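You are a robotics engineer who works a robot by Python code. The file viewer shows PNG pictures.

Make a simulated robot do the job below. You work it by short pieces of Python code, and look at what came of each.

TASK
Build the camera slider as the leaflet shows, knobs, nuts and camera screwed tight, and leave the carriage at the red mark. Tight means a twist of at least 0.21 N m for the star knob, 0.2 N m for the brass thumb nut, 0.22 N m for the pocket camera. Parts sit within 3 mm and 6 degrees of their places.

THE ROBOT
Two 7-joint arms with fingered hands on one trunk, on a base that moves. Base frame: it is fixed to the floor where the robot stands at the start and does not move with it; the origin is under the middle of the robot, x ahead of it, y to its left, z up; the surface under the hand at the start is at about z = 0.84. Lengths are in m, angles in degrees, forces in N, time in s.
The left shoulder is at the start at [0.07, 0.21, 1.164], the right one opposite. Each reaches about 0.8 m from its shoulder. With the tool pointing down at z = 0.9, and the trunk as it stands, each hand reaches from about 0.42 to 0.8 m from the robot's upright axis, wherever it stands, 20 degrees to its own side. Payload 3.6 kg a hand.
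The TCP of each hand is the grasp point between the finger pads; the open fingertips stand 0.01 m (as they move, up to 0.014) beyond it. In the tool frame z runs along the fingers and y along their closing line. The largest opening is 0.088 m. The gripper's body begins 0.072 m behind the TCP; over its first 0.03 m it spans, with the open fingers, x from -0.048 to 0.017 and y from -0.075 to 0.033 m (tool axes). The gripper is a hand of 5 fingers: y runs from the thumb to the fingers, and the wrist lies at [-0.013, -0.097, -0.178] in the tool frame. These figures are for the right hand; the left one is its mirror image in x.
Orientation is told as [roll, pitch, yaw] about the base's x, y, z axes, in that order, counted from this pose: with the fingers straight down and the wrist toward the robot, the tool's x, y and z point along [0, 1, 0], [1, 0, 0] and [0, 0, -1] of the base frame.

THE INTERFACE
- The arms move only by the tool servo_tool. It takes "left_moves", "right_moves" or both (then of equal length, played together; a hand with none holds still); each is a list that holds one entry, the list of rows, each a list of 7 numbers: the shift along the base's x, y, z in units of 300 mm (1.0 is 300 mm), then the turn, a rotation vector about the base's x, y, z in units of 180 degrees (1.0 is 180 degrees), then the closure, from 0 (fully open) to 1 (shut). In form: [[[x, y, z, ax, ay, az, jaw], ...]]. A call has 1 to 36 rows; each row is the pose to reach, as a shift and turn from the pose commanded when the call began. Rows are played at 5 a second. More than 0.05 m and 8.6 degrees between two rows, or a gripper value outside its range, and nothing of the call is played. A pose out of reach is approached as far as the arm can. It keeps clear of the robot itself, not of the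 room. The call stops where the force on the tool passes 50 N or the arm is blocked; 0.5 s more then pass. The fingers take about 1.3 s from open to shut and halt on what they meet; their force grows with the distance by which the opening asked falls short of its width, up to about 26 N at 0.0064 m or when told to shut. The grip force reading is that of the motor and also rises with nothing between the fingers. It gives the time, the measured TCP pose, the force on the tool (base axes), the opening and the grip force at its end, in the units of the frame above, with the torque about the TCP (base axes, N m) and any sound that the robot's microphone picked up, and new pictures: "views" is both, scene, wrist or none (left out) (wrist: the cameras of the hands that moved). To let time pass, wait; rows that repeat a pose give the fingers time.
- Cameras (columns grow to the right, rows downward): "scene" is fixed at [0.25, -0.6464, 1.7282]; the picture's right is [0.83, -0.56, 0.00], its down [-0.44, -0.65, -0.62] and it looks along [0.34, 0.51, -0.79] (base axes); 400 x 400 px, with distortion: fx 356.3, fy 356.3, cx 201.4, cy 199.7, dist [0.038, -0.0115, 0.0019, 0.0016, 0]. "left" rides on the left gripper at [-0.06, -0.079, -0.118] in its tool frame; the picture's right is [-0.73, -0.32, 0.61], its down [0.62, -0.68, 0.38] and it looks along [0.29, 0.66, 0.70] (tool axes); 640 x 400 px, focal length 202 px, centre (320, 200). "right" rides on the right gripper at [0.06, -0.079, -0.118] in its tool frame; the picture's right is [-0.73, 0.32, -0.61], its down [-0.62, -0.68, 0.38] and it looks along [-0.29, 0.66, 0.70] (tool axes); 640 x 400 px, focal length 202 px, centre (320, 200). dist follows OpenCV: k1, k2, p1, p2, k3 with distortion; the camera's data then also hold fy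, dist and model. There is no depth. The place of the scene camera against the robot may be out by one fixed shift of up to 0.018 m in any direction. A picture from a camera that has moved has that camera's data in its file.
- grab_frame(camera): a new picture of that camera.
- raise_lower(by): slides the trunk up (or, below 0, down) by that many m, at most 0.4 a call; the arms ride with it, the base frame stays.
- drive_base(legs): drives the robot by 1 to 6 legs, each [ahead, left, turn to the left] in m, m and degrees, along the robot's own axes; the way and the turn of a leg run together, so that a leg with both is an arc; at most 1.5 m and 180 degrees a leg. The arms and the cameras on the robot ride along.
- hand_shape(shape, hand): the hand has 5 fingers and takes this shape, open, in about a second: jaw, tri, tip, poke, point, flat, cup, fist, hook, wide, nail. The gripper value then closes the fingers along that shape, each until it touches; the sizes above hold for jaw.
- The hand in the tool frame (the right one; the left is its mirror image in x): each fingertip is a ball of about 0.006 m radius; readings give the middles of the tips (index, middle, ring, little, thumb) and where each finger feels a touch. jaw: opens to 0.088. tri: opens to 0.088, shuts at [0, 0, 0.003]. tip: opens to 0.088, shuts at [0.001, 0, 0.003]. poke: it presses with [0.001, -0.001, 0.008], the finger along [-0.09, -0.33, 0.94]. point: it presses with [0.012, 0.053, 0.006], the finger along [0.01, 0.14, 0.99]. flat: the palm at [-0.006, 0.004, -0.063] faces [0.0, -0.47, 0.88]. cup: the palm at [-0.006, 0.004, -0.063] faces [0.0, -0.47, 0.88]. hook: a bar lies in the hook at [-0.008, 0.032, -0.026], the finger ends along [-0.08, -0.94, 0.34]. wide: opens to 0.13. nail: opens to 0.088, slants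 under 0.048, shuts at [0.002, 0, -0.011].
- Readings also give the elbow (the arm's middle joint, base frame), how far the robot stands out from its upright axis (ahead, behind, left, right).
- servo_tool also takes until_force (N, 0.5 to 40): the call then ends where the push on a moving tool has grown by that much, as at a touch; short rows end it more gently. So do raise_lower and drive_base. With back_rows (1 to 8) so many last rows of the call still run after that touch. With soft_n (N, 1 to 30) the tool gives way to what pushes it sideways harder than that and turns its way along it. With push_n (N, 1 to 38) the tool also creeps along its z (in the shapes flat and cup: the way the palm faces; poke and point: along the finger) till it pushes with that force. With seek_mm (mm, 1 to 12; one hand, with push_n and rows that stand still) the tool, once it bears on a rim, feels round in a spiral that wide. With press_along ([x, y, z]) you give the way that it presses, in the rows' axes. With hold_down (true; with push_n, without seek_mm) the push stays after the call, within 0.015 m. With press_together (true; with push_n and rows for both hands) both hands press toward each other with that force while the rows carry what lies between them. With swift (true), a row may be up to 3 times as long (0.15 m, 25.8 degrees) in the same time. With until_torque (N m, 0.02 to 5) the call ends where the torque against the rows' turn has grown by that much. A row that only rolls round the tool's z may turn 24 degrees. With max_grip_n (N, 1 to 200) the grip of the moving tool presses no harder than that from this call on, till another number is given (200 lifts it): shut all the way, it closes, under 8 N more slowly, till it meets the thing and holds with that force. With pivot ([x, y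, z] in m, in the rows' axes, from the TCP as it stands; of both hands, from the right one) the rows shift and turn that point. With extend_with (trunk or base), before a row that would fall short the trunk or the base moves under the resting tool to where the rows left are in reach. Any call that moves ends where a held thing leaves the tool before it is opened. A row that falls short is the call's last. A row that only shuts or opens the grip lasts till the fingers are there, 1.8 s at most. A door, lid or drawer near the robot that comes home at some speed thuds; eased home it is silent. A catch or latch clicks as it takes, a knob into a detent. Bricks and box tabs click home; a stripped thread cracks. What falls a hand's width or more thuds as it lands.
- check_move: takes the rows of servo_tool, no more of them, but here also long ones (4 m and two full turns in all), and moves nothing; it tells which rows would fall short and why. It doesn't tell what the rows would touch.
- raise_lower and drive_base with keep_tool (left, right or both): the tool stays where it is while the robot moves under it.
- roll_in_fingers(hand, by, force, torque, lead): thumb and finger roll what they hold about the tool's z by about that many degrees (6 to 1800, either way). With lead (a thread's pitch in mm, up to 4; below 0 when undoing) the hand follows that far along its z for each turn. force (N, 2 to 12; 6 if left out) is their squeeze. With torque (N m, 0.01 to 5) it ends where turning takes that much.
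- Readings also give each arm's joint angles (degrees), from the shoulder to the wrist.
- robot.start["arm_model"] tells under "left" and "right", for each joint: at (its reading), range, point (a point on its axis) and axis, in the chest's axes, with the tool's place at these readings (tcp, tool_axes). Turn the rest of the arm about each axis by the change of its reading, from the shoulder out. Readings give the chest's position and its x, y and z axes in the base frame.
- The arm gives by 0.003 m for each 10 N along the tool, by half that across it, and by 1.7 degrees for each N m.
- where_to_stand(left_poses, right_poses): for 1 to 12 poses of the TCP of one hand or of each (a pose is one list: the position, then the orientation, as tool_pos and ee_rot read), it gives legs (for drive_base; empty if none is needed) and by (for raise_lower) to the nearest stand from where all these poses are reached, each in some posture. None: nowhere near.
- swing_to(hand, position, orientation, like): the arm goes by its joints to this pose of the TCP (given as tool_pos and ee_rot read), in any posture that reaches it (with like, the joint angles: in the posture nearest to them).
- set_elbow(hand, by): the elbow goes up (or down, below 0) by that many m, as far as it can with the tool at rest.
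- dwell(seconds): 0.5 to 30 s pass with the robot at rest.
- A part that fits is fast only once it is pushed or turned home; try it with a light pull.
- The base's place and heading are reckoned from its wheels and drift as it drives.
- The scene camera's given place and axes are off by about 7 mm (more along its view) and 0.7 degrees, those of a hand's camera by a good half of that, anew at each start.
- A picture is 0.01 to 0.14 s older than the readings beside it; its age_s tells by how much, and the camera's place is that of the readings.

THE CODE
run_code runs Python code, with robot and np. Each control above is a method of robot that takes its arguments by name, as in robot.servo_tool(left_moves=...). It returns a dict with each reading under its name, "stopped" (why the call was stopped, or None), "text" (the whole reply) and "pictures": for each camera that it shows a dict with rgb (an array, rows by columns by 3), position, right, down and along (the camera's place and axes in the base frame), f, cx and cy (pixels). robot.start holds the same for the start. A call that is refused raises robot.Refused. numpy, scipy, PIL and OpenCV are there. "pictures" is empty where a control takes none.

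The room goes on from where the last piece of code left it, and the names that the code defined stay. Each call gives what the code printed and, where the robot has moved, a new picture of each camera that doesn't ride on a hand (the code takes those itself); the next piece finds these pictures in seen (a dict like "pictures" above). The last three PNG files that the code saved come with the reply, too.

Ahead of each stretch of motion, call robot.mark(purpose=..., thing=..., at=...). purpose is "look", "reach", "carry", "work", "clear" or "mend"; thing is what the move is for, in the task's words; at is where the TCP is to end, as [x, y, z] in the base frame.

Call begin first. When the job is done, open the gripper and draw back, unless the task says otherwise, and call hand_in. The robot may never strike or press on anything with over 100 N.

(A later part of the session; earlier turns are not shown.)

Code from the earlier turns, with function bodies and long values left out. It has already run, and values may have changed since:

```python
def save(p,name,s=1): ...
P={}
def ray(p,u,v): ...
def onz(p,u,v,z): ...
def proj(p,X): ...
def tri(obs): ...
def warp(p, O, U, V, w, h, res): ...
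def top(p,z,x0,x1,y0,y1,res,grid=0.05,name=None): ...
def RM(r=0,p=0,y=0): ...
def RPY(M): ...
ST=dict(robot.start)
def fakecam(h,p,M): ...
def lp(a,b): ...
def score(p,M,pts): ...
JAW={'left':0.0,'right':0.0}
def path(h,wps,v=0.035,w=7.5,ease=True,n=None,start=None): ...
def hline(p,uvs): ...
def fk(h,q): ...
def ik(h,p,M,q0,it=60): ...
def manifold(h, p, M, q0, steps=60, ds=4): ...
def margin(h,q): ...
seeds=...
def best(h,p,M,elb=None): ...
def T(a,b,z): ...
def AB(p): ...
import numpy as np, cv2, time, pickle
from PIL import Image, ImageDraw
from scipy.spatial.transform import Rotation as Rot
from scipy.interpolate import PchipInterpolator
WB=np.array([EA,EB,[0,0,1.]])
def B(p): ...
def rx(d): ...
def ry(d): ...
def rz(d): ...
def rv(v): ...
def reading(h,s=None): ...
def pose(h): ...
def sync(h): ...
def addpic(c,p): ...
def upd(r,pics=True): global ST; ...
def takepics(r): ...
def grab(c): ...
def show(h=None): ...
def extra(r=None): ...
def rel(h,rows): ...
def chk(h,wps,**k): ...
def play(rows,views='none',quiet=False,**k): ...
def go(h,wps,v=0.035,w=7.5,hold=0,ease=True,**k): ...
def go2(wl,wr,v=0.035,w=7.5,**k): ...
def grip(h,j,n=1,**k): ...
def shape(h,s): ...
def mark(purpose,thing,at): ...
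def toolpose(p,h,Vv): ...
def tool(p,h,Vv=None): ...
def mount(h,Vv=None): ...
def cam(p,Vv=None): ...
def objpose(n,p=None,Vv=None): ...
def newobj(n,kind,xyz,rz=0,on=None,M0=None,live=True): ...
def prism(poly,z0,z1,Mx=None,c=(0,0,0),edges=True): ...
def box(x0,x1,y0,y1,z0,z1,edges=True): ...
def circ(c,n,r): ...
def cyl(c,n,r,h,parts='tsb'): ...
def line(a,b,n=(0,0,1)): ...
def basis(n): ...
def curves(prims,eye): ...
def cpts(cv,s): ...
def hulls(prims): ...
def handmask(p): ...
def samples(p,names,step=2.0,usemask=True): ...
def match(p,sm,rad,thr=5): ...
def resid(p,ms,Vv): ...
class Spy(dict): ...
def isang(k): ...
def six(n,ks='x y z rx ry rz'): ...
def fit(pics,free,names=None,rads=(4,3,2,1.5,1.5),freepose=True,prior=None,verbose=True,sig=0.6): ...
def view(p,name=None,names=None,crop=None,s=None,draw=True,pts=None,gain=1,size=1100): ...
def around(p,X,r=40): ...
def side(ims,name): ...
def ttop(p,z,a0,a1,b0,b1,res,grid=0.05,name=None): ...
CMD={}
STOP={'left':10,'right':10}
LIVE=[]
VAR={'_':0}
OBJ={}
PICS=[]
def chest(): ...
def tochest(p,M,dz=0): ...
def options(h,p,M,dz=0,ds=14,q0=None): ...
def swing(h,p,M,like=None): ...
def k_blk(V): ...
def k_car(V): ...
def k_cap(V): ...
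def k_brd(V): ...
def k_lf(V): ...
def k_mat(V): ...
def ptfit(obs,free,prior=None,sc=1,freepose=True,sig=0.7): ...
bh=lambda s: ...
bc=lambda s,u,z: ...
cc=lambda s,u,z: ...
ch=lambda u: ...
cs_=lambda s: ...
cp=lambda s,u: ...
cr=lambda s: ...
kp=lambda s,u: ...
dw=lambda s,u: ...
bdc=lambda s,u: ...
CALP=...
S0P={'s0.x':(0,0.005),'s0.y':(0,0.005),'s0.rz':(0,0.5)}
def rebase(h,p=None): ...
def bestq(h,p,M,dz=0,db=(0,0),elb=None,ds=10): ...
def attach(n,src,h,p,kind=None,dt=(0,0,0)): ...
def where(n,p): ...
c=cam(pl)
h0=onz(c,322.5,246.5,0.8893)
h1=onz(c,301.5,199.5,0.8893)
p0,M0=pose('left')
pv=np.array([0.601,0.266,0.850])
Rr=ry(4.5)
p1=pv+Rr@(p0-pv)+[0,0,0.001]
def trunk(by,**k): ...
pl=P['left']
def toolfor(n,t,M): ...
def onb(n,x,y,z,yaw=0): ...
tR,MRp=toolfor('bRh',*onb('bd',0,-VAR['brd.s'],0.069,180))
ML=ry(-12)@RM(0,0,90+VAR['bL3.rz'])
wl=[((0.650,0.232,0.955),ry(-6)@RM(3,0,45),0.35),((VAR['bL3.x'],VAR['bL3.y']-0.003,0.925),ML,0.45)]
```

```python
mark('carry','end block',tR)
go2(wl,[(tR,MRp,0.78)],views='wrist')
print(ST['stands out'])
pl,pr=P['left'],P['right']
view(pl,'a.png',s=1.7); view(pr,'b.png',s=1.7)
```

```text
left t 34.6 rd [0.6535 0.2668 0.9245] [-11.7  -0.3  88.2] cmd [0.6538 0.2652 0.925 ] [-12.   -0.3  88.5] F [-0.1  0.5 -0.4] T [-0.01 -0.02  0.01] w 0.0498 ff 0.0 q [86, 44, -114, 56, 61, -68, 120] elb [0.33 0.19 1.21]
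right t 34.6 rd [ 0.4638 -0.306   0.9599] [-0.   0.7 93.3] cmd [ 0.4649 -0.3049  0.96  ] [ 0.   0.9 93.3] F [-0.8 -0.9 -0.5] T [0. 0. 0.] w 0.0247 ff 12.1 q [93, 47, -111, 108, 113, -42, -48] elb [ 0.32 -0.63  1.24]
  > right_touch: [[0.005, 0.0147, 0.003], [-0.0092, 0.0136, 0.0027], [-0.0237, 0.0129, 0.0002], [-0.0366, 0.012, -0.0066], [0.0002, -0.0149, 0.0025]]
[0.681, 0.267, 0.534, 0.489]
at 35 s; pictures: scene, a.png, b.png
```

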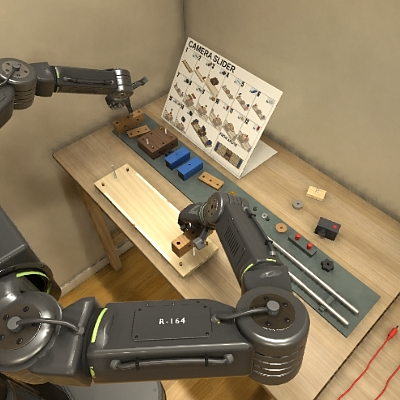

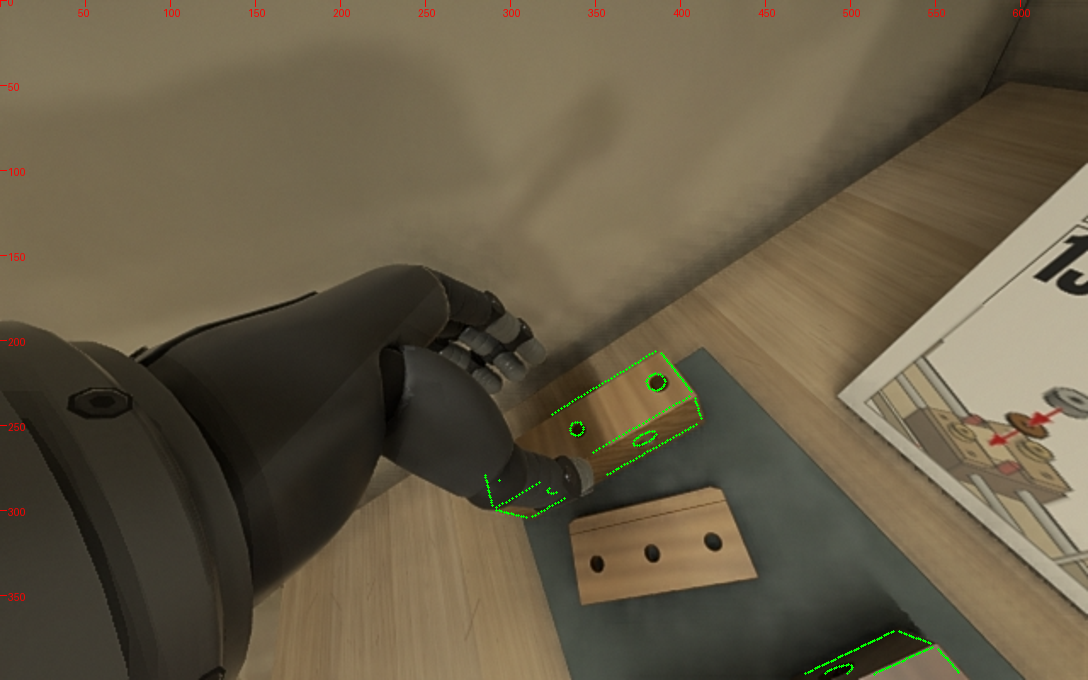

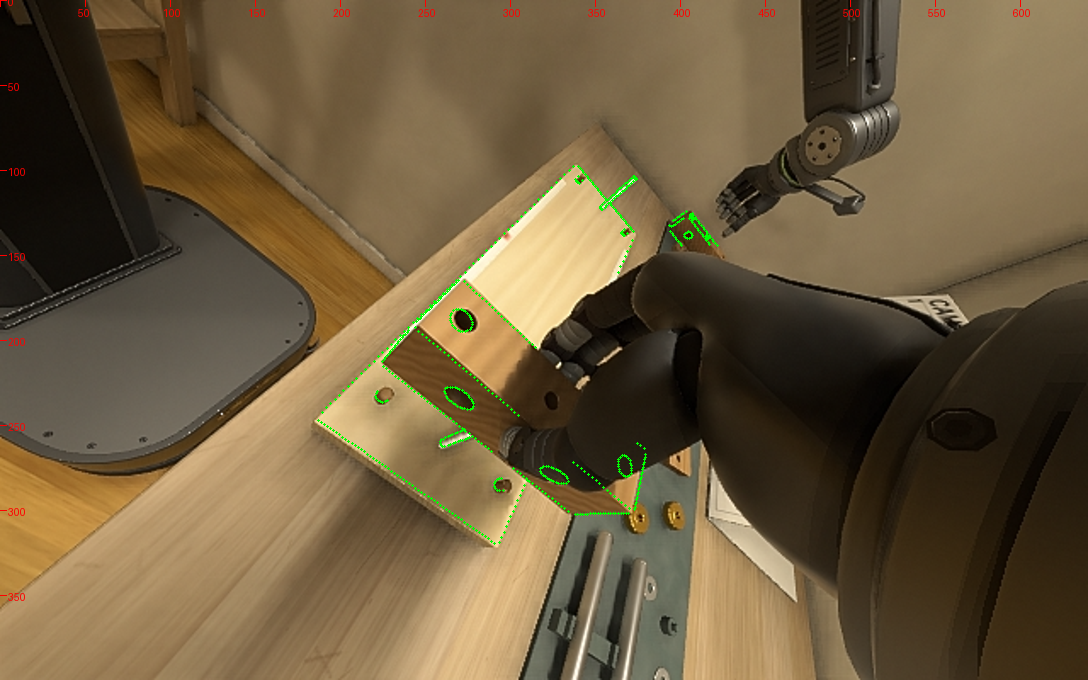

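```python
print(pl['id'],pr['id'])
LIVE.remove('bRh'); newobj('bRh2','blk',[VAR['bRh.'+k] for k in 'xyz'],VAR['bRh.rz'],on='right',M0=OBJ['bRh']['M0']); pr['objs']=list(LIVE)
for i in (12,13): PICS[i]['skip']=True
use=[p for p in PICS if not p.get('skip')]
statics=['bL','bR','bR2','bL3','ca','cL','cR','bd']
DIMS=six('blk','L W H d g rd rs h')+six('car','L W H s sh p o h sr pr or rr')+six('cap','L y0 y1 r H')+six('brd','L W s sh sr dr')
SIGP=0.0008;SIGR=0.1
fr=sum([six(n,'x y z rz') for n in statics],[])+DIMS
t0=time.time(); fit(use,fr,names=statics,prior={**CALP,**S0P},rads=(2,1.5,1.5)); print(time.time()-t0)
fit([pr],six('bRh2'),names=['bRh2'],freepose=False,rads=(3,2,1.5))
def relto(n,m,p):
    t,M=objpose(n,p); t0,M0=objpose(m,p); d=M0.T@(t-t0); e=Rot.from_matrix(M0.T@M).as_euler('xyz',degrees=True); print(n,'in',m,(d*1000).round(2),e.round(2)); return d,e
relto('bRh2','bd',pr)
view(pr,'a.png',crop=(175,150,395,330))
```

```text
18 17
0/bL:174,0.12 0/bR:211,0.11 0/bd:86,0.09 0/cL:86,0.12 0/cR:74,0.13 0/ca:135,0.11 1/bR:206,0.10 1/bd:204,0.08 1/cL:126,0.06 1/cR:99,0.10 1/ca:167,0.07 2/bL:55,0.13 2/ca:87,0.19 3/bL:56,0.10 3/ca:83,0.23 4/bR:270,0.09 4/bd:183,0.06 4/cL:38,0.14 4/cR:130,0.13 5/bL:76,0.20 5/ca:107,0.22 6/bL:303,0.11 6/ca:505,0.09 7/bR:244,0.05 7/bd:58,0.07 7/cL:180,0.05 7/cR:146,0.07 7/ca:291,0.11 8/bR2:300,0.10 8/bd:57,0.08 8/cL:258,0.08 8/cR:200,0.07 8/ca:112,0.20 9/bL:323,0.12 9/ca:337,0.12 10/bR2:196,0.10 10/bd:59,0.13 10/cL:178,0.14 10/cR:211,0.07 11/bL:249,0.21 11/ca:353,0.08 14/bd:58,0.14 14/cL:204,0.09 14/cR:205,0.06 15/ca:364,0.10 16/bL3:309,0.13 16/ca:196,0.17 17/bL3:72,0.14 17/bd:240,0.14 18/bL3:196,0.12 18/ca:68,0.10
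  bL x 665.55(0.58) y 264.86(0.61) z 847.76(1.29) rz 0.19(0.10)
  bR x 631.94(0.49) y -152.84(0.49) z 848.18(1.32) rz 90.56(0.11)
  bR2 x 613.71(0.50) y -176.85(0.50) z 848.17(1.33) rz 91.70(0.10)
  bL3 x 655.15(0.58) y 267.12(0.61) z 847.61(1.31) rz -1.62(0.13)
  ca x 665.59(0.52) y 110.17(0.49) z 847.60(1.32) rz 0.00(0.07)
  cL x 665.70(0.51) y 5.40(0.51) z 881.19(1.29) rz 0.06(0.10)
  cR x 665.71(0.50) y -59.61(0.48) z 881.36(1.29) rz 0.05(0.10)
  bd x 465.34(0.47) y -117.75(0.53) z 862.69(1.32) rz 0.06(0.07)
  blk L 115.75(0.18) W 29.86(0.08) H 39.34(0.17) d 47.00(0.08) g 26.98(0.07) rd 4.54(0.04) rs 3.71(0.06) h 19.89(0.18)
  car L 109.38(0.17) W 89.72(0.15) H 35.71(0.13) s 40.05(0.07) sh 18.75(0.20) p 27.95(0.06) o 32.92(0.07) h 17.73(0.14) sr 2.85(0.03) pr 2.85(0.03) or 3.59(0.03) rr 6.63(0.07)
  cap L 83.81(0.18) y0 -19.53(0.08) y1 15.06(0.09) r 3.76(0.05) H 31.69(0.14)
  brd L 438.67(0.63) W 129.07(0.23) s 189.58(0.30) sh 57.05(0.52) sr 1.88(0.09) dr 3.62(0.12)
  cl x -1.56(0.51) y 2.06(0.52) z 2.14(1.20) rx 0.28(0.05) ry 0.17(0.06) rz -0.06(0.08)
  cr x -3.31(0.56) y 2.27(0.55) z 3.52(1.22) rx -0.11(0.06) ry -0.20(0.06) rz -0.18(0.08)
  s0 x -1.04(0.62) y 3.47(0.62) rz 0.05(0.07)
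8.329389095306396
17/bRh2:238,0.11
  bRh2 x 0.76(0.17) y -0.49(0.16) z 28.38(0.24) rx -0.08(0.21) ry -1.58(0.24) rz -3.51(0.17)
bRh2 in bd [  -2.14 -188.51   69.1 ] [  0.48  -1.48 179.86]
at 35 s; pictures: a.png
```

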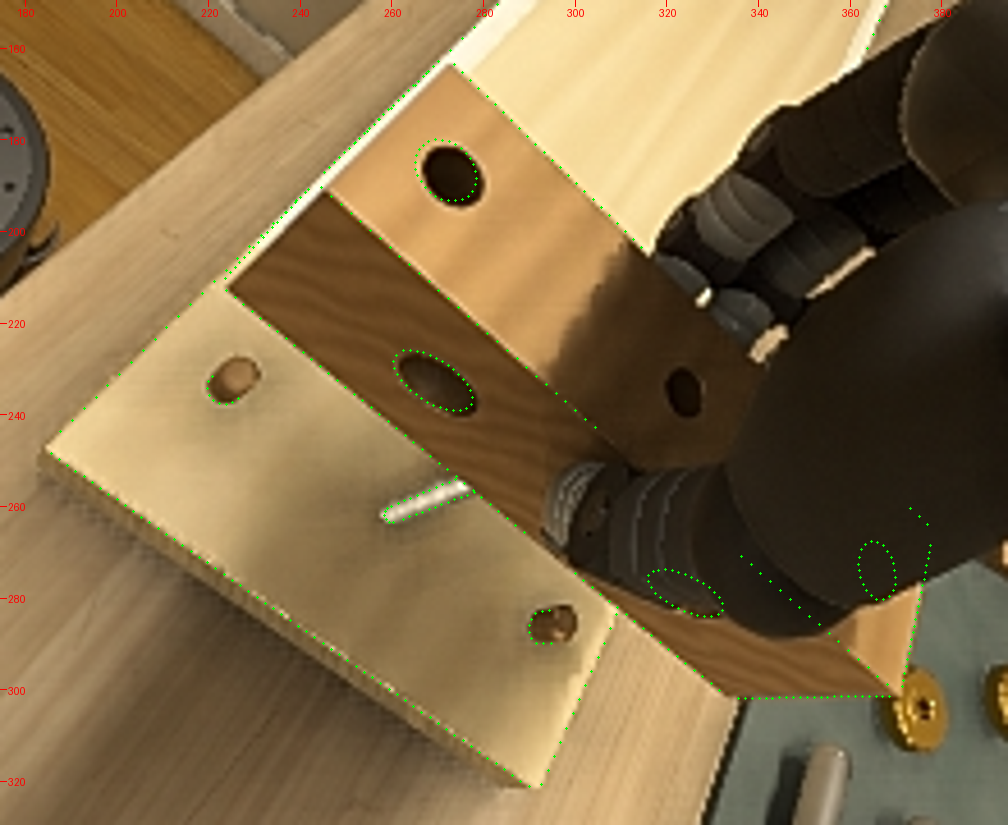

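```python
def handmask(p):
    if '_hm2' in p: return p['_hm2']
    m=np.zeros((400,640),np.uint8); h=p['hand']; ct,cM=mount(h)
    c=dict(position=ct,right=cM[:,0],down=cM[:,1],along=cM[:,2],f=201.9,cx=319.5,cy=199.5)
    fl=(lambda u:np.array(u,float)) if h=='left' else (lambda u:np.array(u,float)*[-1,1]+[640,-6])
    cv2.fillPoly(m,[fl(np.array([[-10,365],[160,400],[435,305],[500,305],[535,340],[535,420],[500,570],[450,570],[425,650],[315,740],[315,820],[-10,820]])/2).astype(np.int32)],1)
    uv=proj(c,p['tips'][h]); an=np.arange(16)*np.pi/8; E=np.c_[np.cos(an),np.sin(an)]
    def cone(a,ra,b,rb): cv2.fillConvexPoly(m,cv2.convexHull(np.round(np.vstack([a+E*ra,b+E*rb])).astype(np.int32)),1)
    sg=1 if h=='left' else -1
    Bt=np.array([266,246.]) if h=='left' else np.array([374,246.]); tip=uv[4]; mid=tip+(Bt-tip)*0.42+[-sg*5,11]
    cone(Bt,45,mid,21); cone(mid,21,tip,11.5)
    for i in range(4):
        b=fl([250,178+3*i]); mid=(b+uv[i])/2+[sg*3,-5]; cone(b,22,mid,15); cone(mid,15,uv[i],8.5)
    for po in p.get('masks',[]): cv2.fillPoly(m,[np.array(po,np.int32)],1)
    p['_hm2']=m; return m
def mv(i):
    p=PICS[i]; m=handmask(p); e=cv2.morphologyEx(m,cv2.MORPH_GRADIENT,np.ones((2,2),np.uint8)); a=p['rgb'].copy(); a[e>0]=(255,0,0)
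    return Image.fromarray(a[130:370,210:430]).resize((385,420),Image.BICUBIC)
side([mv(i) for i in(17,18,7,8)],'b.png')
VAR['brd.sr']=0.0028
fit([14],six('bRh'),names=['bRh'],freepose=False,rads=(2,1.5,1.5))
for k in six(''): VAR['bRh2'+k]=VAR['bRh'+k]
fit([pr],six('bRh2'),names=['bRh2'],freepose=False,rads=(1.2,1.2))
relto('bRh2','bd',pr)
view(pr,'a.png',crop=(175,150,395,330))
```

```text
14/bRh:223,0.07
  bRh x -0.32(0.16) y -0.13(0.15) z 28.81(0.24) rx -0.57(0.20) ry -0.27(0.24) rz -3.26(0.14)
17/bRh2:199,0.37
  bRh2 x -0.09(0.21) y -0.19(0.19) z 27.41(0.29) rx -0.94(0.36) ry -0.34(0.33) rz -3.21(0.16)
bRh2 in bd [  -1.3  -188.14   70.07] [  -0.45   -0.3  -179.83]
at 35 s; pictures: b.png, a.png
```

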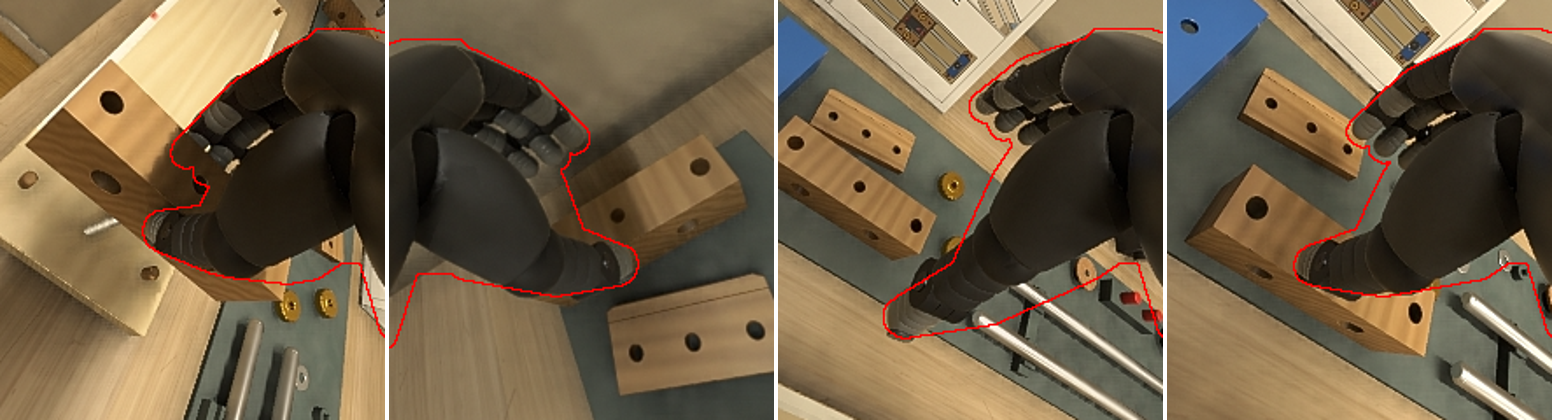

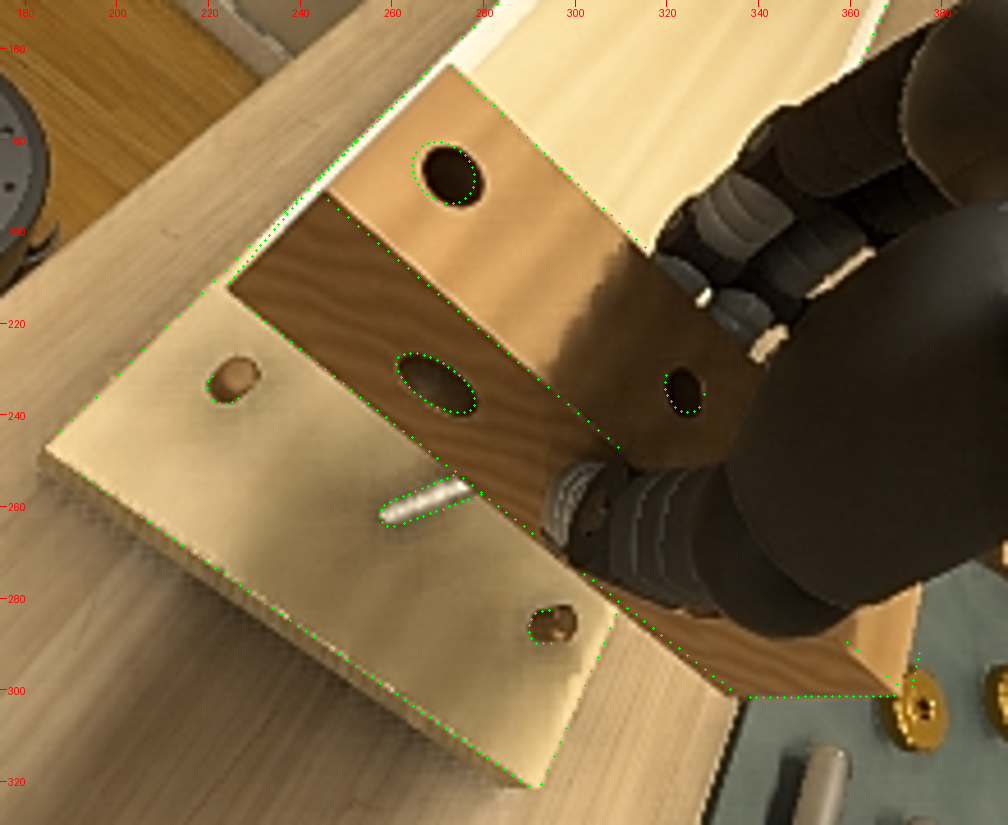

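```python
i=pr['id']
t,M=objpose('bRh2',pr); print(proj(cam(pr),[t+M@np.array(bh(1)(VAR)),t+M@np.array(bc(1,1,0)(VAR))]))
ptfit([(i,'bRh2',bh(1),273.2,187.6),(i,'bRh2',bh(0),323.7,235),(i,'bRh2',lambda V:(V['blk.g'],V['blk.W']/2,V['blk.h']),270,233.5),(i,'bRh2',bc(-1,1,1),370.5,301),(i,'bRh2',bc(-1,1,0),335,301.8),(i,'bRh2',bc(1,1,1),245.8,191),(i,'bRh2',bc(1,-1,1),272.5,163),(i,'bRh2',bc(1,1,0),224,212.5)],six('bRh2'),freepose=False)
fit([pr],six('bRh2'),names=['bRh2'],freepose=False,rads=(1.5,1.2,1.2))
relto('bRh2','bd',pr)
view(pr,'a.png',crop=(175,150,395,330))
```

```text
[[271.47750835 187.14953923]
 [223.35167197 212.6347904 ]]
res px [0.4 0.2 0.3 0.5 1.  0.8 0.3 0.1]
{'bRh2.x': -0.45, 'bRh2.y': 0.26, 'bRh2.z': 29.57, 'bRh2.rx': -0.03, 'bRh2.ry': -1.66, 'bRh2.rz': -3.39}
17/bRh2:223,0.09
  bRh2 x -0.05(0.14) y -0.20(0.14) z 29.08(0.22) rx -0.03(0.20) ry -2.20(0.20) rz -3.19(0.14)
bRh2 in bd [  -1.34 -188.18   68.4 ] [   0.56   -2.11 -179.83]
at 35 s; pictures: a.png
```

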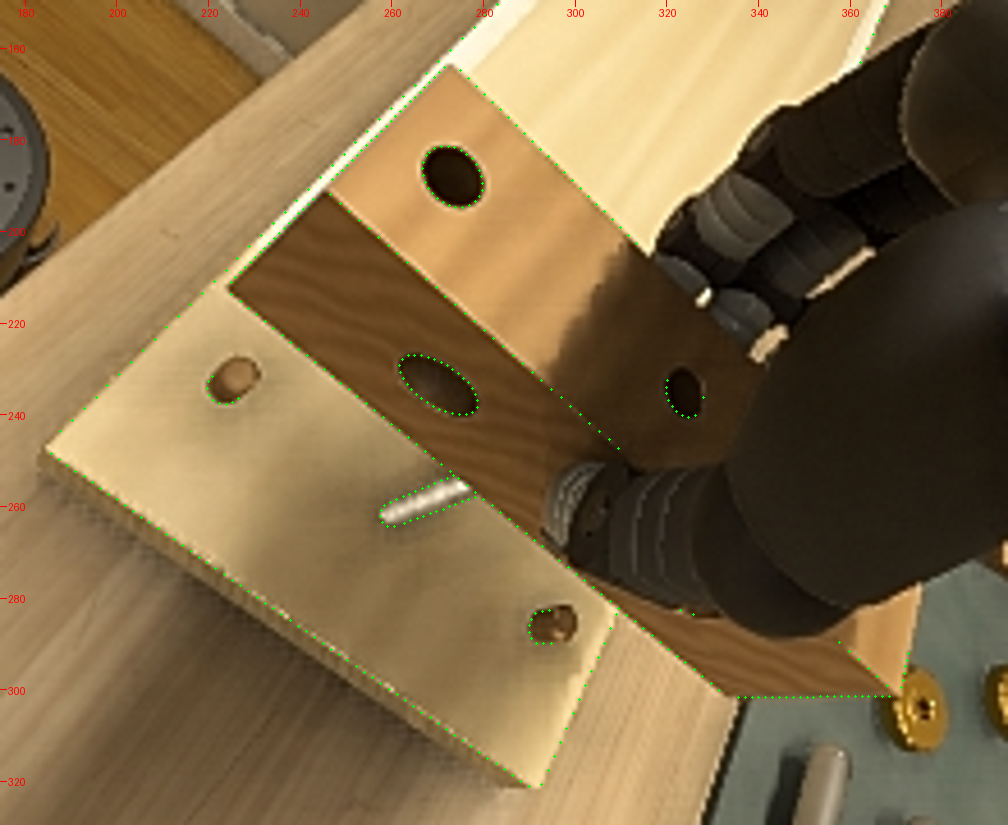

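```python
fit([pl],[],names=['ca','bL3'],rads=(1.5,1.5),verbose=False)
rebase('left'); rebase('right')
tR,MRp=toolfor('bRh2',*onb('bd',0,-VAR['brd.s'],0.061,180))
ML=ry(-12)@RM(0,0,90+VAR['bL3.rz']); tL=np.array([VAR['bL3.x']+0.001,VAR['bL3.y']-0.001,0.872])
mark('carry','end block',tR)
go2([(tL,ML,0.45)],[(tR,MRp,0.78)],v=0.018,views='wrist')
pl,pr=P['left'],P['right']
def measure(p,world,held=None,free='x y z rx ry rz',rads=(3,2,1.5,1.2),vb=True):
    if world: fit([p],[],names=world,rads=rads,verbose=2 if vb else False)
    if held: fit([p],six(held,free),names=[held],freepose=False,rads=rads,verbose=vb)
measure(pr,['bd'],'bRh2'); relto('bRh2','bd',pr)
measure(pl,['bL3','ca']); print(tool(pl,'left')[0])
side([view(pr,crop=(175,150,395,330),s=3.6),view(pl,crop=(260,130,460,330),s=3.2)],'a.png')
```

```text
rebase left [-0.   0.5 -0.3] [-0.1   0.31 -0.21]
rebase right [-0.8 -0.5  0.1] [0.13 0.03 0.09]
left t 36.9 rd [0.658  0.2633 0.8708] [-12.3  -0.3  88.1] cmd [0.6561 0.2661 0.872 ] [-12.   -0.3  88.4] F [ 0.2 -0.3 -0.1] T [-0.01  0.    0.03] w 0.0498 ff 0.0 q [79, 38, -116, 46, 62, -61, 121] elb [0.34 0.16 1.18]
right t 36.9 rd [ 0.4633 -0.3082  0.953 ] [-2.1  0.5 93.3] cmd [ 0.4644 -0.307   0.9527] [-2.1  0.3 93.1] F [ 0.6  0.4 -0.3] T [0.03 0.03 0.  ] w 0.0247 ff 11.6 q [93, 48, -113, 109, 111, -39, -47] elb [ 0.32 -0.63  1.24]
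  > right_touch: [[0.0051, 0.0139, 0.0026], [-0.0089, 0.0148, 0.0023], [-0.0226, 0.0133, 0.0004], [-0.0368, 0.0131, -0.008], [-0.0001, -0.0145, 0.002]]
19/bd:250,0.18
  r18 x -0.15(0.21) y 0.51(0.15) z 0.23(0.35) rx -0.07(0.05) ry -0.01(0.09) rz -0.02(0.05)
19/bRh2:224,0.08
  bRh2 x -0.01(0.14) y -0.25(0.14) z 29.02(0.22) rx 0.01(0.20) ry -2.23(0.20) rz -3.18(0.14)
bRh2 in bd [  -0.91 -189.98   60.9 ] [ 2.7000e-01 -3.0000e-02 -1.7993e+02]
20/bL3:176,0.12 20/ca:12,0.22
  l21 x -0.42(0.07) y 0.77(0.10) z 1.01(0.17) rx -0.03(0.09) ry -0.01(0.09) rz -0.04(0.05)
[0.65768393 0.26475693 0.87181447]
at 37 s; pictures: scene, a.png
```

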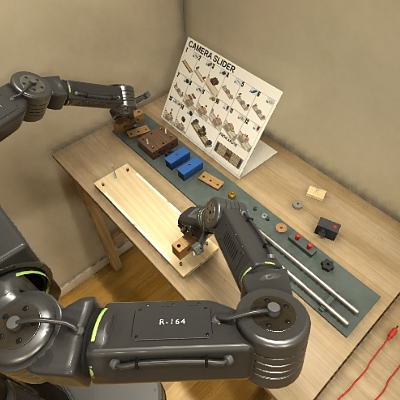

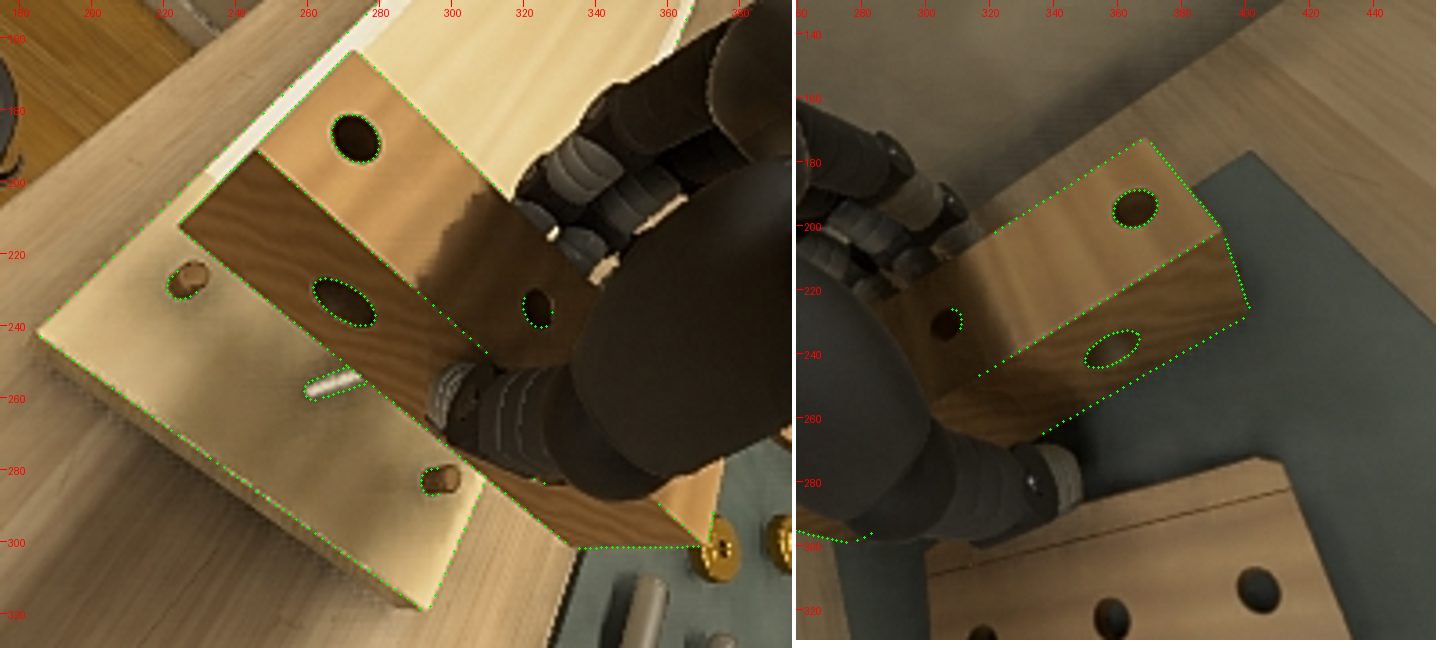

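```python
mark('reach','end block',tL)
grip('left',0.80,max_grip_n=20)
rebase('right',pr)
t1,M1=toolfor('bRh2',*onb('bd',0,-0.1898,0.060,180)); t2,_=toolfor('bRh2',*onb('bd',0,-0.1898,-0.002,180))
mark('carry','end block',t2)
rows=[(t1,M1,0.78)]*2+[(t1+(t2-t1)*s,M1,0.78) for s in np.r_[0.04,0.08,0.12,np.linspace(0.2,1,11)]]
play({'right':rows},until_force=4,views='wrist')
pr=P['right']; measure(pr,['bd'],'bRh2'); relto('bRh2','bd',pr)
view(pr,'a.png',crop=(175,130,395,330),s=3.6)
```

```text
left t 38.4 rd [0.6575 0.265  0.8717] [-12.2  -0.3  88.6] cmd [0.6561 0.2661 0.872 ] [-12.   -0.3  88.4] F [-0.7  0.3 -0.8] T [-0.   -0.02  0.01] w 0.0212 ff 17.8 q [79, 38, -115, 46, 62, -61, 121] elb [0.34 0.16 1.18]
  > left_mean force: [0.01, 0.14, 0.1] | left_touch: [[-0.0042, 0.0153, 0.0029], [0.0085, 0.0128, 0.003], [0.0231, 0.0118, 0.0012], [0.0356, 0.0098, -0.0101], [-0.0022, -0.0163, 0.0032]] | right_mean force: [0.05, 0.1, -0.7] | right_touch: [[0.0055, 0.0151, 0.0036], [-0.0082, 0.0142, 0.0025], [-0.0224, 0.0137, 0.0001], [-0.0358, 0.013, -0.0065], [-0.0001, -0.0152, 0.002]]
rebase right [-0.9 -0.2 -0.2] [-0.23  0.01  0.06]
right t 42.1 rd [ 0.4658 -0.3102  0.9019] [-2.1  0.5 93.3] cmd [ 0.4658 -0.3102  0.9019] [-2.1  0.5 93.3] F [ 0.1  1.1 -0.6] T [-0.01 -0.01  0.01] w 0.0243 ff 12.1 q [86, 46, -113, 105, 108, -36, -51] elb [ 0.33 -0.62  1.21]
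STOPPED: stopped in row 16 (right hand): the force on the tool changed by as much as was asked; the commanded pose now lies on the row's line, as far along as the tool got
  > left_touch: [[-0.0051, 0.0126, 0.0025], [0.0081, 0.0124, 0.0027], [0.0228, 0.0102, 0.0011], [0.0358, 0.0099, -0.0101], [-0.0002, -0.0166, 0.0035]] | right_touch: [[0.0056, 0.0151, 0.0029], [-0.0092, 0.0143, 0.0024], [-0.0229, 0.013, 0.0008], [-0.0371, 0.0134, -0.0075], [0.0, -0.0148, 0.0022]] | stopped in row 16 (right hand): the force on the tool changed by as much as was asked; the commanded pose now lies on the row's line, as far along as the tool got
21/bd:220,0.14
  r19 x -0.62(0.14) y 1.33(0.14) z 0.06(0.30) rx -0.06(0.05) ry 0.02(0.09) rz -0.01(0.04)
21/bRh2:256,0.07
  bRh2 x 0.43(0.08) y -0.08(0.14) z 29.13(0.19) rx -0.39(0.22) ry -2.60(0.14) rz -3.31(0.11)
bRh2 in bd [   0.61 -189.73   10.07] [-1.1000e-01 -4.2000e-01  1.7997e+02]
at 42 s; pictures: scene, a.png
```

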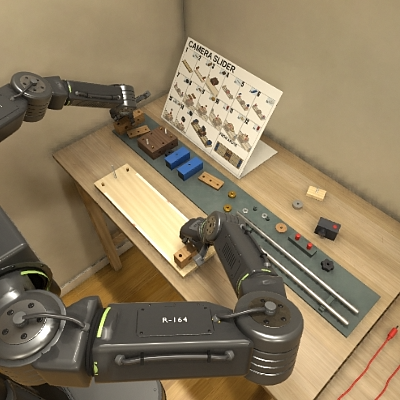

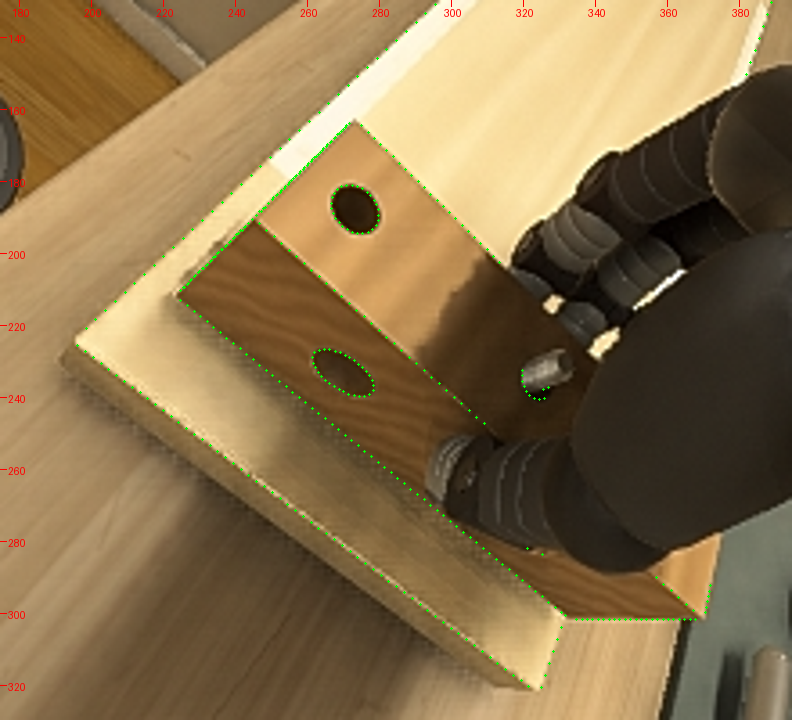

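```python
rebase('right',pr)
t1,M1=toolfor('bRh2',*onb('bd',0,-0.1898,0.010,180)); t2,_=toolfor('bRh2',*onb('bd',0,-0.1898,-0.004,180))
rows=[(t1+(t2-t1)*s,M1,0.78) for s in np.linspace(0,1,8)]
play({'right':rows},until_force=9,views='wrist')
pr=P['right']; measure(pr,['bd'],'bRh2'); relto('bRh2','bd',pr)
view(pr,'a.png',crop=(175,130,395,330),s=3.6)
```

```text
rebase right [-0.3  3.  -0. ] [-0.02  0.02 -0.07]
right t 44.7 rd [ 0.4638 -0.3075  0.8908] [-2.1  0.5 93.3] cmd [ 0.4638 -0.3075  0.8908] [-2.1  0.5 93.3] F [-1.3  0.9  1. ] T [-0.01  0.02 -0.01] w 0.0242 ff 11.7 q [84, 45, -113, 104, 107, -35, -51] elb [ 0.33 -0.62  1.2 ]
STOPPED: stopped in row 8 (right hand): the force on the tool changed by as much as was asked; the commanded pose now lies on the row's line, as far along as the tool got
  > left_touch: [[-0.0044, 0.0139, 0.0031], [0.0096, 0.0133, 0.0026], [0.0229, 0.0117, 0.0003], [0.0359, 0.0095, -0.0099], [0.0002, -0.0173, 0.003]] | right_touch: [[0.0054, 0.0154, 0.0039], [-0.0091, 0.0137, 0.0032], [-0.0228, 0.0134, 0.0006], [-0.036, 0.0125, -0.0079], [0.0003, -0.0163, 0.0013]] | stopped in row 8 (right hand): the force on the tool changed by as much as was asked; the commanded pose now lies on the row's line, as far along as the tool got
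22/bd:219,0.13
  r20 x -0.12(0.14) y 0.35(0.14) z 1.30(0.29) rx -0.00(0.05) ry -0.02(0.09) rz 0.00(0.04)
22/bRh2:214,0.05
  bRh2 x -0.43(0.14) y -0.52(0.15) z 28.53(0.22) rx -0.22(0.21) ry -2.03(0.20) rz -3.33(0.14)
bRh2 in bd [-1.1000e-01 -1.8955e+02  5.0000e-01] [ 2.0000e-02  1.8000e-01 -1.7999e+02]
at 45 s; pictures: scene, a.png
```

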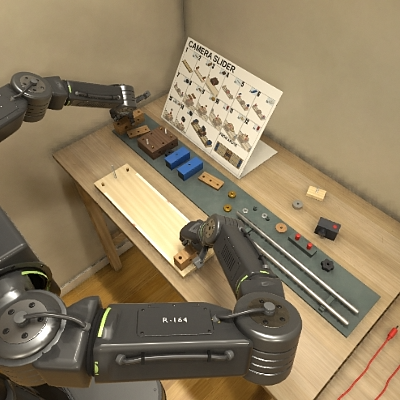

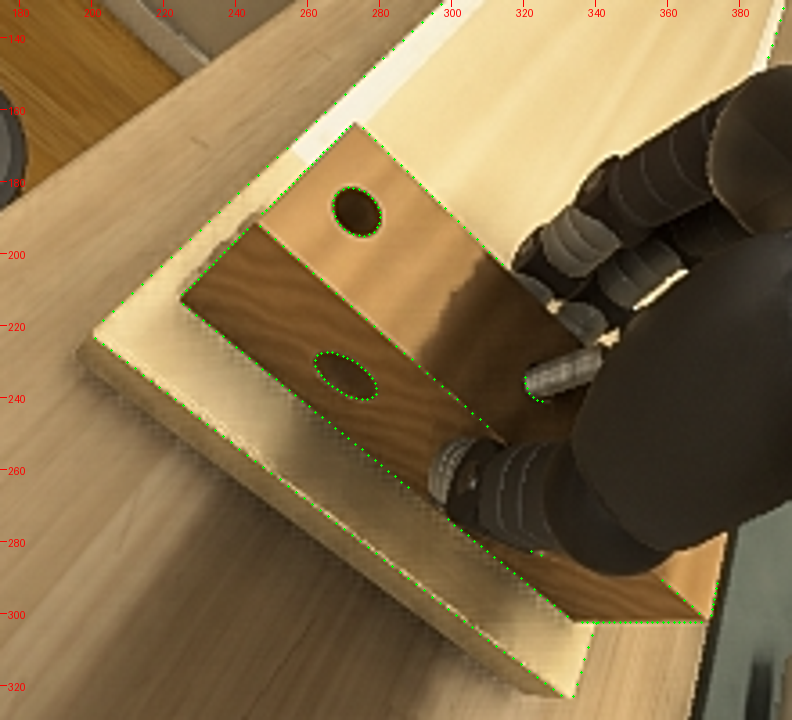

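```python
mark('clear','end block',pose('right')[0]+[0,0,0.12])
grip('right',0.45,quiet=True)
LIVE.remove('bRh2'); newobj('eR','blk',(0,-0.1897,0),0,on='bd')
pl=grab('left'); attach('bLh','bL3','left',pl); pl['objs']=list(LIVE); measure(pl,None,'bLh',rads=(4,3,2,1.5,1.2))
tLp,MLp=toolfor('bLh',*onb('bd',0,0.1897,0.064,180)); print(tLp,RPY(MLp))
def maxel(h,p,M,dz):
    c,Cm=chest(); pc,Mc=tochest(p,M,dz)
    for s in [[100,64,-121,92,135,-63,-79]]+seeds['left'][:5]:
        ms=manifold(h,pc,Mc,s,ds=10,steps=14)
        if ms: return round(max((c+Cm@fk(h,q)[2][3])[1] for q in ms),3),round(max(margin(h,q) for q in ms))
for dz in(0,0.05,0.1,0.15):
    print(dz,maxel('left',tLp,MLp,dz),maxel('left',tLp-[0,0,0.064],MLp,dz),[maxel('left',p,ry(l)@RM(0,0,y),dz) for p,l,y in[((0.62,0.22,0.96),-8,45),((0.56,0.15,0.96),0,0),((0.5,0.09,0.96),6,-45)]])
view(pl,'a.png',crop=(260,130,460,330),s=3.2)
```

```text
23/bLh:198,0.13
  bLh x 8.09(0.17) y -2.01(0.21) z 22.85(0.20) rx 0.25(0.30) ry 0.24(0.33) rz 5.05(0.20)
[0.46198725 0.07020896 0.95073707] [-1.23828407e+01 -4.29565520e-02 -9.47784026e+01]
0 (np.float64(0.257), 15) (np.float64(0.245), 18) [(np.float64(0.258), 25), (np.float64(0.283), 38), (np.float64(0.285), 37)]
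0.05 (np.float64(0.248), 18) (np.float64(0.231), 21) [(np.float64(0.249), 29), (np.float64(0.277), 42), (np.float64(0.28), 42)]
0.1 (np.float64(0.235), 20) (np.float64(0.21), 20) [(np.float64(0.237), 33), (np.float64(0.268), 47), (np.float64(0.271), 46)]
0.15 (np.float64(0.217), 20) (np.float64(0.18), 19) [(np.float64(0.219), 36), (np.float64(0.255), 51), (np.float64(0.259), 51)]
at 46 s; pictures: scene, a.png
```

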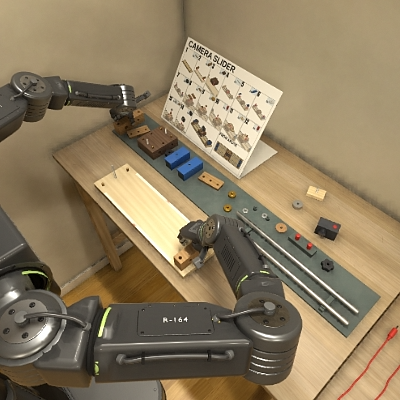

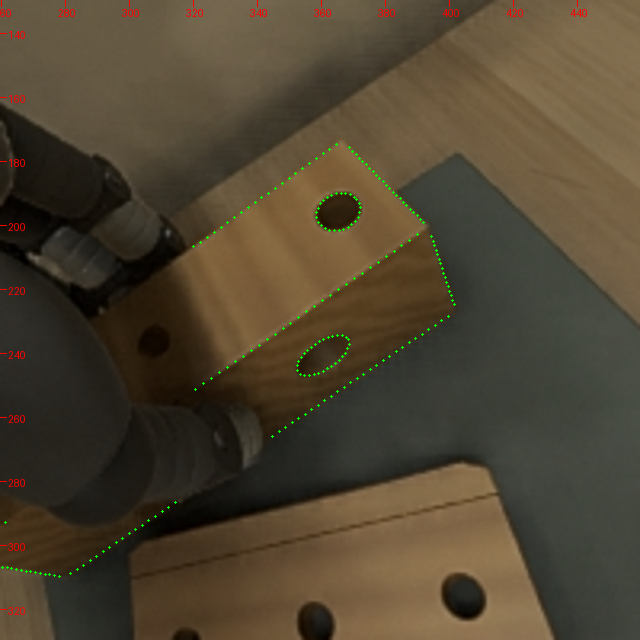

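```python
dz=0.12
p0,M0=pose('left'); st=(p0+[0,0,dz],M0,0.8)
def withyaw(y,l): return ry(l)@RM(0,0,y)
wl=[((0.655,0.20,0.965),withyaw(50,-10),0.8),((0.635,0.11,0.955),withyaw(5,-4),0.8),((0.565,0.045,0.953),withyaw(-50,6),0.8),((0.49,0.055,0.953),withyaw(-85,11),0.8),(tLp,MLp,0.8)]
def path(h,wps,v=0.035,w=7.5,ease=True,n=None,start=None):
    """wps: list of (pos,M or None,jaw or None). Gives absolute (pos,M,jaw) rows on a rounded path."""
    p0,M0=start[:2] if start else pose(h); ps=[p0];Ms=[M0];js=[start[2] if start else JAW[h]]
    for wp in wps:
        wp=list(wp)+[None]*(3-len(wp))
        ps.append(ps[-1] if wp[0] is None else np.array(wp[0],float)); Ms.append(Ms[-1] if wp[1] is None else wp[1]); js.append(js[-1] if wp[2] is None else wp[2])
    T=[0]
    for i in range(1,len(ps)):
        ang=np.degrees(Rot.from_matrix(Ms[i]@Ms[i-1].T).magnitude())
        T.append(T[-1]+max(np.linalg.norm(ps[i]-ps[i-1])/v,ang/w,abs(js[i]-js[i-1])*4,0.3))
    qs=[Rot.from_matrix(M).as_quat() for M in Ms]
    for i in range(1,len(qs)):
        if qs[i]@qs[i-1]<0: qs[i]=-qs[i]
    Y=np.c_[np.array(ps),np.array(qs),js]
    f=PchipInterpolator(T,Y) if len(ps)>2 else (lambda t: Y[0]+np.outer(t/T[-1],Y[1]-Y[0]))
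    nn=n or max(1,int(np.ceil(T[-1]+(1 if ease and T[-1]>1.5 else 0))))
    while True:
        s=np.arange(1,nn+1)/nn
        if ease and nn>2:
            ww=np.ones(nn); ww[0]=ww[-1]=0.5; s=np.cumsum(ww)/ww.sum()
        Zz=f(np.clip(s*T[-1],0,T[-1])); A=np.vstack([Y[0],Zz])
        dp=np.linalg.norm(np.diff(A[:,:3],axis=0),axis=1).max()
        rr=Rot.from_quat(A[:,3:7]); da=np.degrees((rr[1:]*rr[:-1].inv()).magnitude()).max()
        if (dp<0.047 and da<8.4) or n: break
        nn+=1
    return [(z[:3],Rot.from_quat(z[3:7]).as_matrix(),float(np.clip(z[7],0,1))) for z in Zz]
def sim(h,rows,dz=0,every=2):
    c,Cm=chest(); q=np.array(ST[h+'_joint angles'],float); out=[]
    for k,(p,M,j) in enumerate(rows):
        pc,Mc=tochest(p,M,dz); q,ok=ik(h,pc,Mc,q)
        if k%every==0 or k==len(rows)-1:
            ms=manifold(h,pc,Mc,q,ds=12,steps=10)
            print(k,np.round(p,3),RPY(M).round(),q.round().astype(int),ok,'elb',(c+[0,0,dz]+Cm@fk(h,q)[2][3]).round(3),'max b',round(max((c+Cm@fk(h,x)[2][3])[1] for x in ms),3) if ms else None)
rows=path('left',wl,start=st); print(len(rows)); sim('left',rows,dz,3)
```

```text
26
0 [0.656 0.26  0.989] [-12.  -1.  85.] [  79   38 -116   48   60  -59  120] True elb [0.34  0.169 1.296] max b 0.175
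3 [0.656 0.223 0.971] [-10.  -5.  63.] [  81   42 -122   61   48  -51  118] True elb [0.33  0.185 1.301] max b 0.195
6 [0.653 0.181 0.962] [-6. -7. 41.] [  82   43 -125   69   39  -42  111] True elb [0.325 0.193 1.307] max b 0.206
9 [0.643 0.134 0.957] [-2. -5. 18.] [  85   44 -129   75   34  -31  100] True elb [0.324 0.196 1.316] max b 0.213
12 [0.628 0.097 0.954] [ 0. -3. -3.] [  89   43 -136   77   36  -18   86] True elb [0.329 0.192 1.331] max b 0.218
15 [0.603 0.063 0.953] [ -1.   1. -25.] [  97   36 -147   78   33    1   84] False elb [0.349 0.166 1.365] max b None
18 [0.57  0.045 0.953] [ -4.   4. -47.] [  94   40 -145   76  -13   19  108] True elb [0.338 0.182 1.348] max b 0.219
21 [0.528 0.048 0.953] [ -8.   3. -69.] [  90   43 -139   73  -17   38   93] True elb [0.327 0.195 1.334] max b 0.221
24 [0.473 0.063 0.952] [-12.   0. -91.] [  89   45 -138   72  -22   54   78] True elb [0.32  0.203 1.329] max b 0.226
25 [0.462 0.07  0.951] [-12.  -0. -95.] [  88   46 -138   73  -23   56   76] True elb [0.317 0.205 1.328] max b 0.229
at 46 s; pictures: none, as the robot has not moved
```

```python
mark('carry','end block',tLp)
trunk(0.12)
print(chk('left',wl))
pr=grab('right'); view(pr,'a.png',s=1.7)
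```

```text
left t 48.1 rd [0.6574 0.265  0.9912] [-12.2  -0.3  88.6] cmd [0.6561 0.2661 0.992 ] [-12.   -0.3  88.4] F [-0.9  0.8 -1.1] T [ 0.01 -0.01 -0.03] w 0.0213 ff 16.0 q [79, 38, -115, 46, 62, -61, 121] elb [0.34 0.17 1.3 ]
right t 48.1 rd [ 0.4651 -0.3079  1.0105] [-2.1  0.5 93.3] cmd [ 0.4638 -0.3075  1.0108] [-2.1  0.5 93.3] F [ 0.3 -1.   0.5] T [-0.   -0.02  0.02] w 0.048 ff 0.0 q [84, 45, -113, 104, 107, -35, -51] elb [ 0.33 -0.62  1.32]
  > left_touch: [[-0.0049, 0.0138, 0.0025], [0.0088, 0.0137, 0.0026], [0.0234, 0.01, 0.0008], [0.0363, 0.01, -0.0104], [0.0001, -0.0169, 0.0027]]
[0.056, -0.2073, 1.3579]
left hand would fall short: row 26 (row 26: joint 6, 7 at its end (1 is at the shoulder); short by 0.008 m and 187.0 degrees; another posture of the arm reaches the last pose; with extend_with the robot looks for a place from which the rows are in reach)
left fingertips at the last pose, as now bent (base frame): [[0.445, 0.118, 0.948], [0.458, 0.12, 0.945], [0.472, 0.122, 0.944], [0.487, 0.124, 0.952], [0.446, 0.156, 0.947]]
at 48 s; pictures: scene, a.png
```

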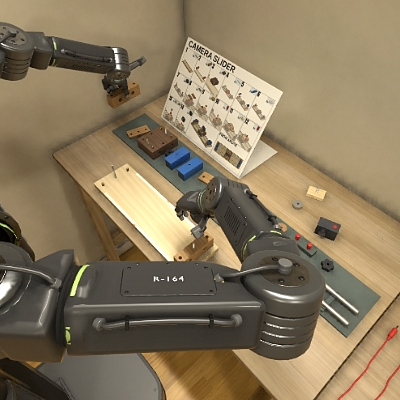

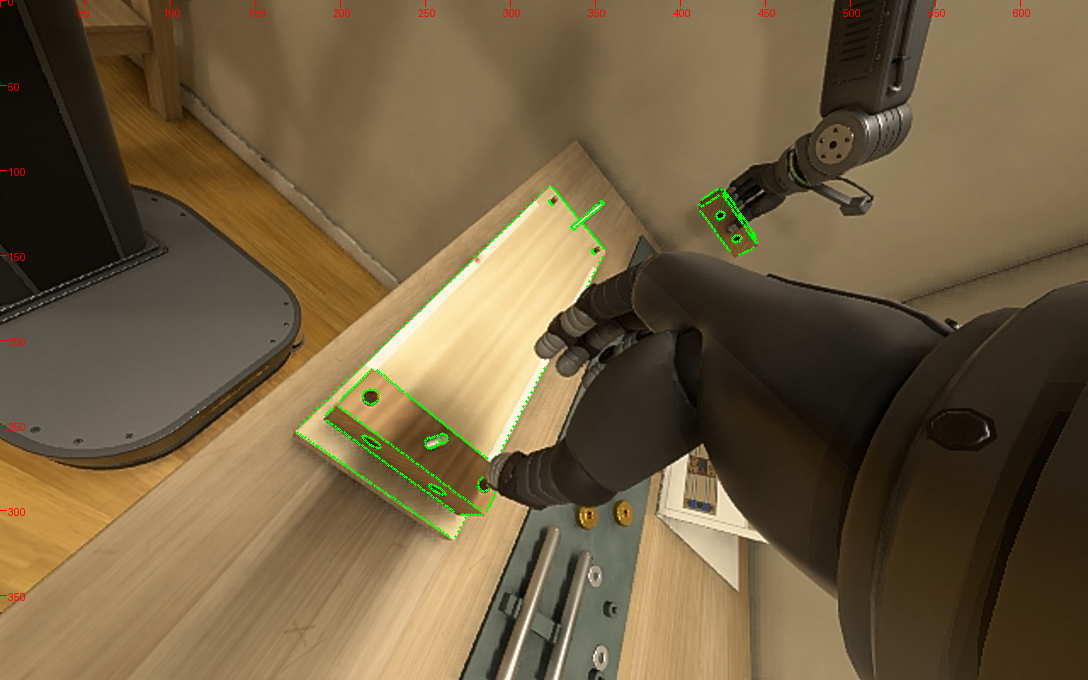

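```python
def rel(h,rows):
    p0,M0=pose(h); out=[]; prev=np.zeros(3)
    for p,M,j in rows:
        v=Rot.from_matrix(M@M0.T).as_rotvec(); a=np.linalg.norm(v)
        if a>1:
            v2=v*(1-2*np.pi/a)
            if np.linalg.norm(v2-prev)<np.linalg.norm(v-prev): v=v2
        prev=v; out.append([float(x) for x in np.r_[WB.T@(np.array(p)-p0)/0.3,WB.T@v/np.pi,j]])
    return [out]
txt=chk('left',wl); print(txt)
if txt.startswith('every'):
    try:
        go('left',wl,views='wrist'); print(ST['stands out'])
        pl=P['left']; view(pl,'a.png',s=1.7)
    except robot.Refused as e: print(e)
```

```text
every row is in reach
left fingertips at the last pose, as now bent (base frame): [[0.445, 0.118, 0.948], [0.458, 0.12, 0.945], [0.472, 0.122, 0.944], [0.487, 0.124, 0.952], [0.446, 0.156, 0.947]]
left t 54.1 rd [0.4622 0.0692 0.9513] [-12.4  -0.1 -94.7] cmd [0.462  0.0702 0.9507] [-12.4  -0.  -94.8] F [-0.3  0.5 -0.5] T [ 0.    0.01 -0.01] w 0.0213 ff 15.6 q [67, 54, -99, 74, 127, -66, -89] elb [0.27 0.23 1.28]
  > left_touch: [[-0.0054, 0.0137, 0.0034], [0.0092, 0.0124, 0.0026], [0.0218, 0.011, 0.0004], [0.0359, 0.01, -0.0101], [0.0001, -0.0182, 0.0036]]
[0.546, 0.267, 0.507, 0.483]
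at 54 s; pictures: scene, a.png
```

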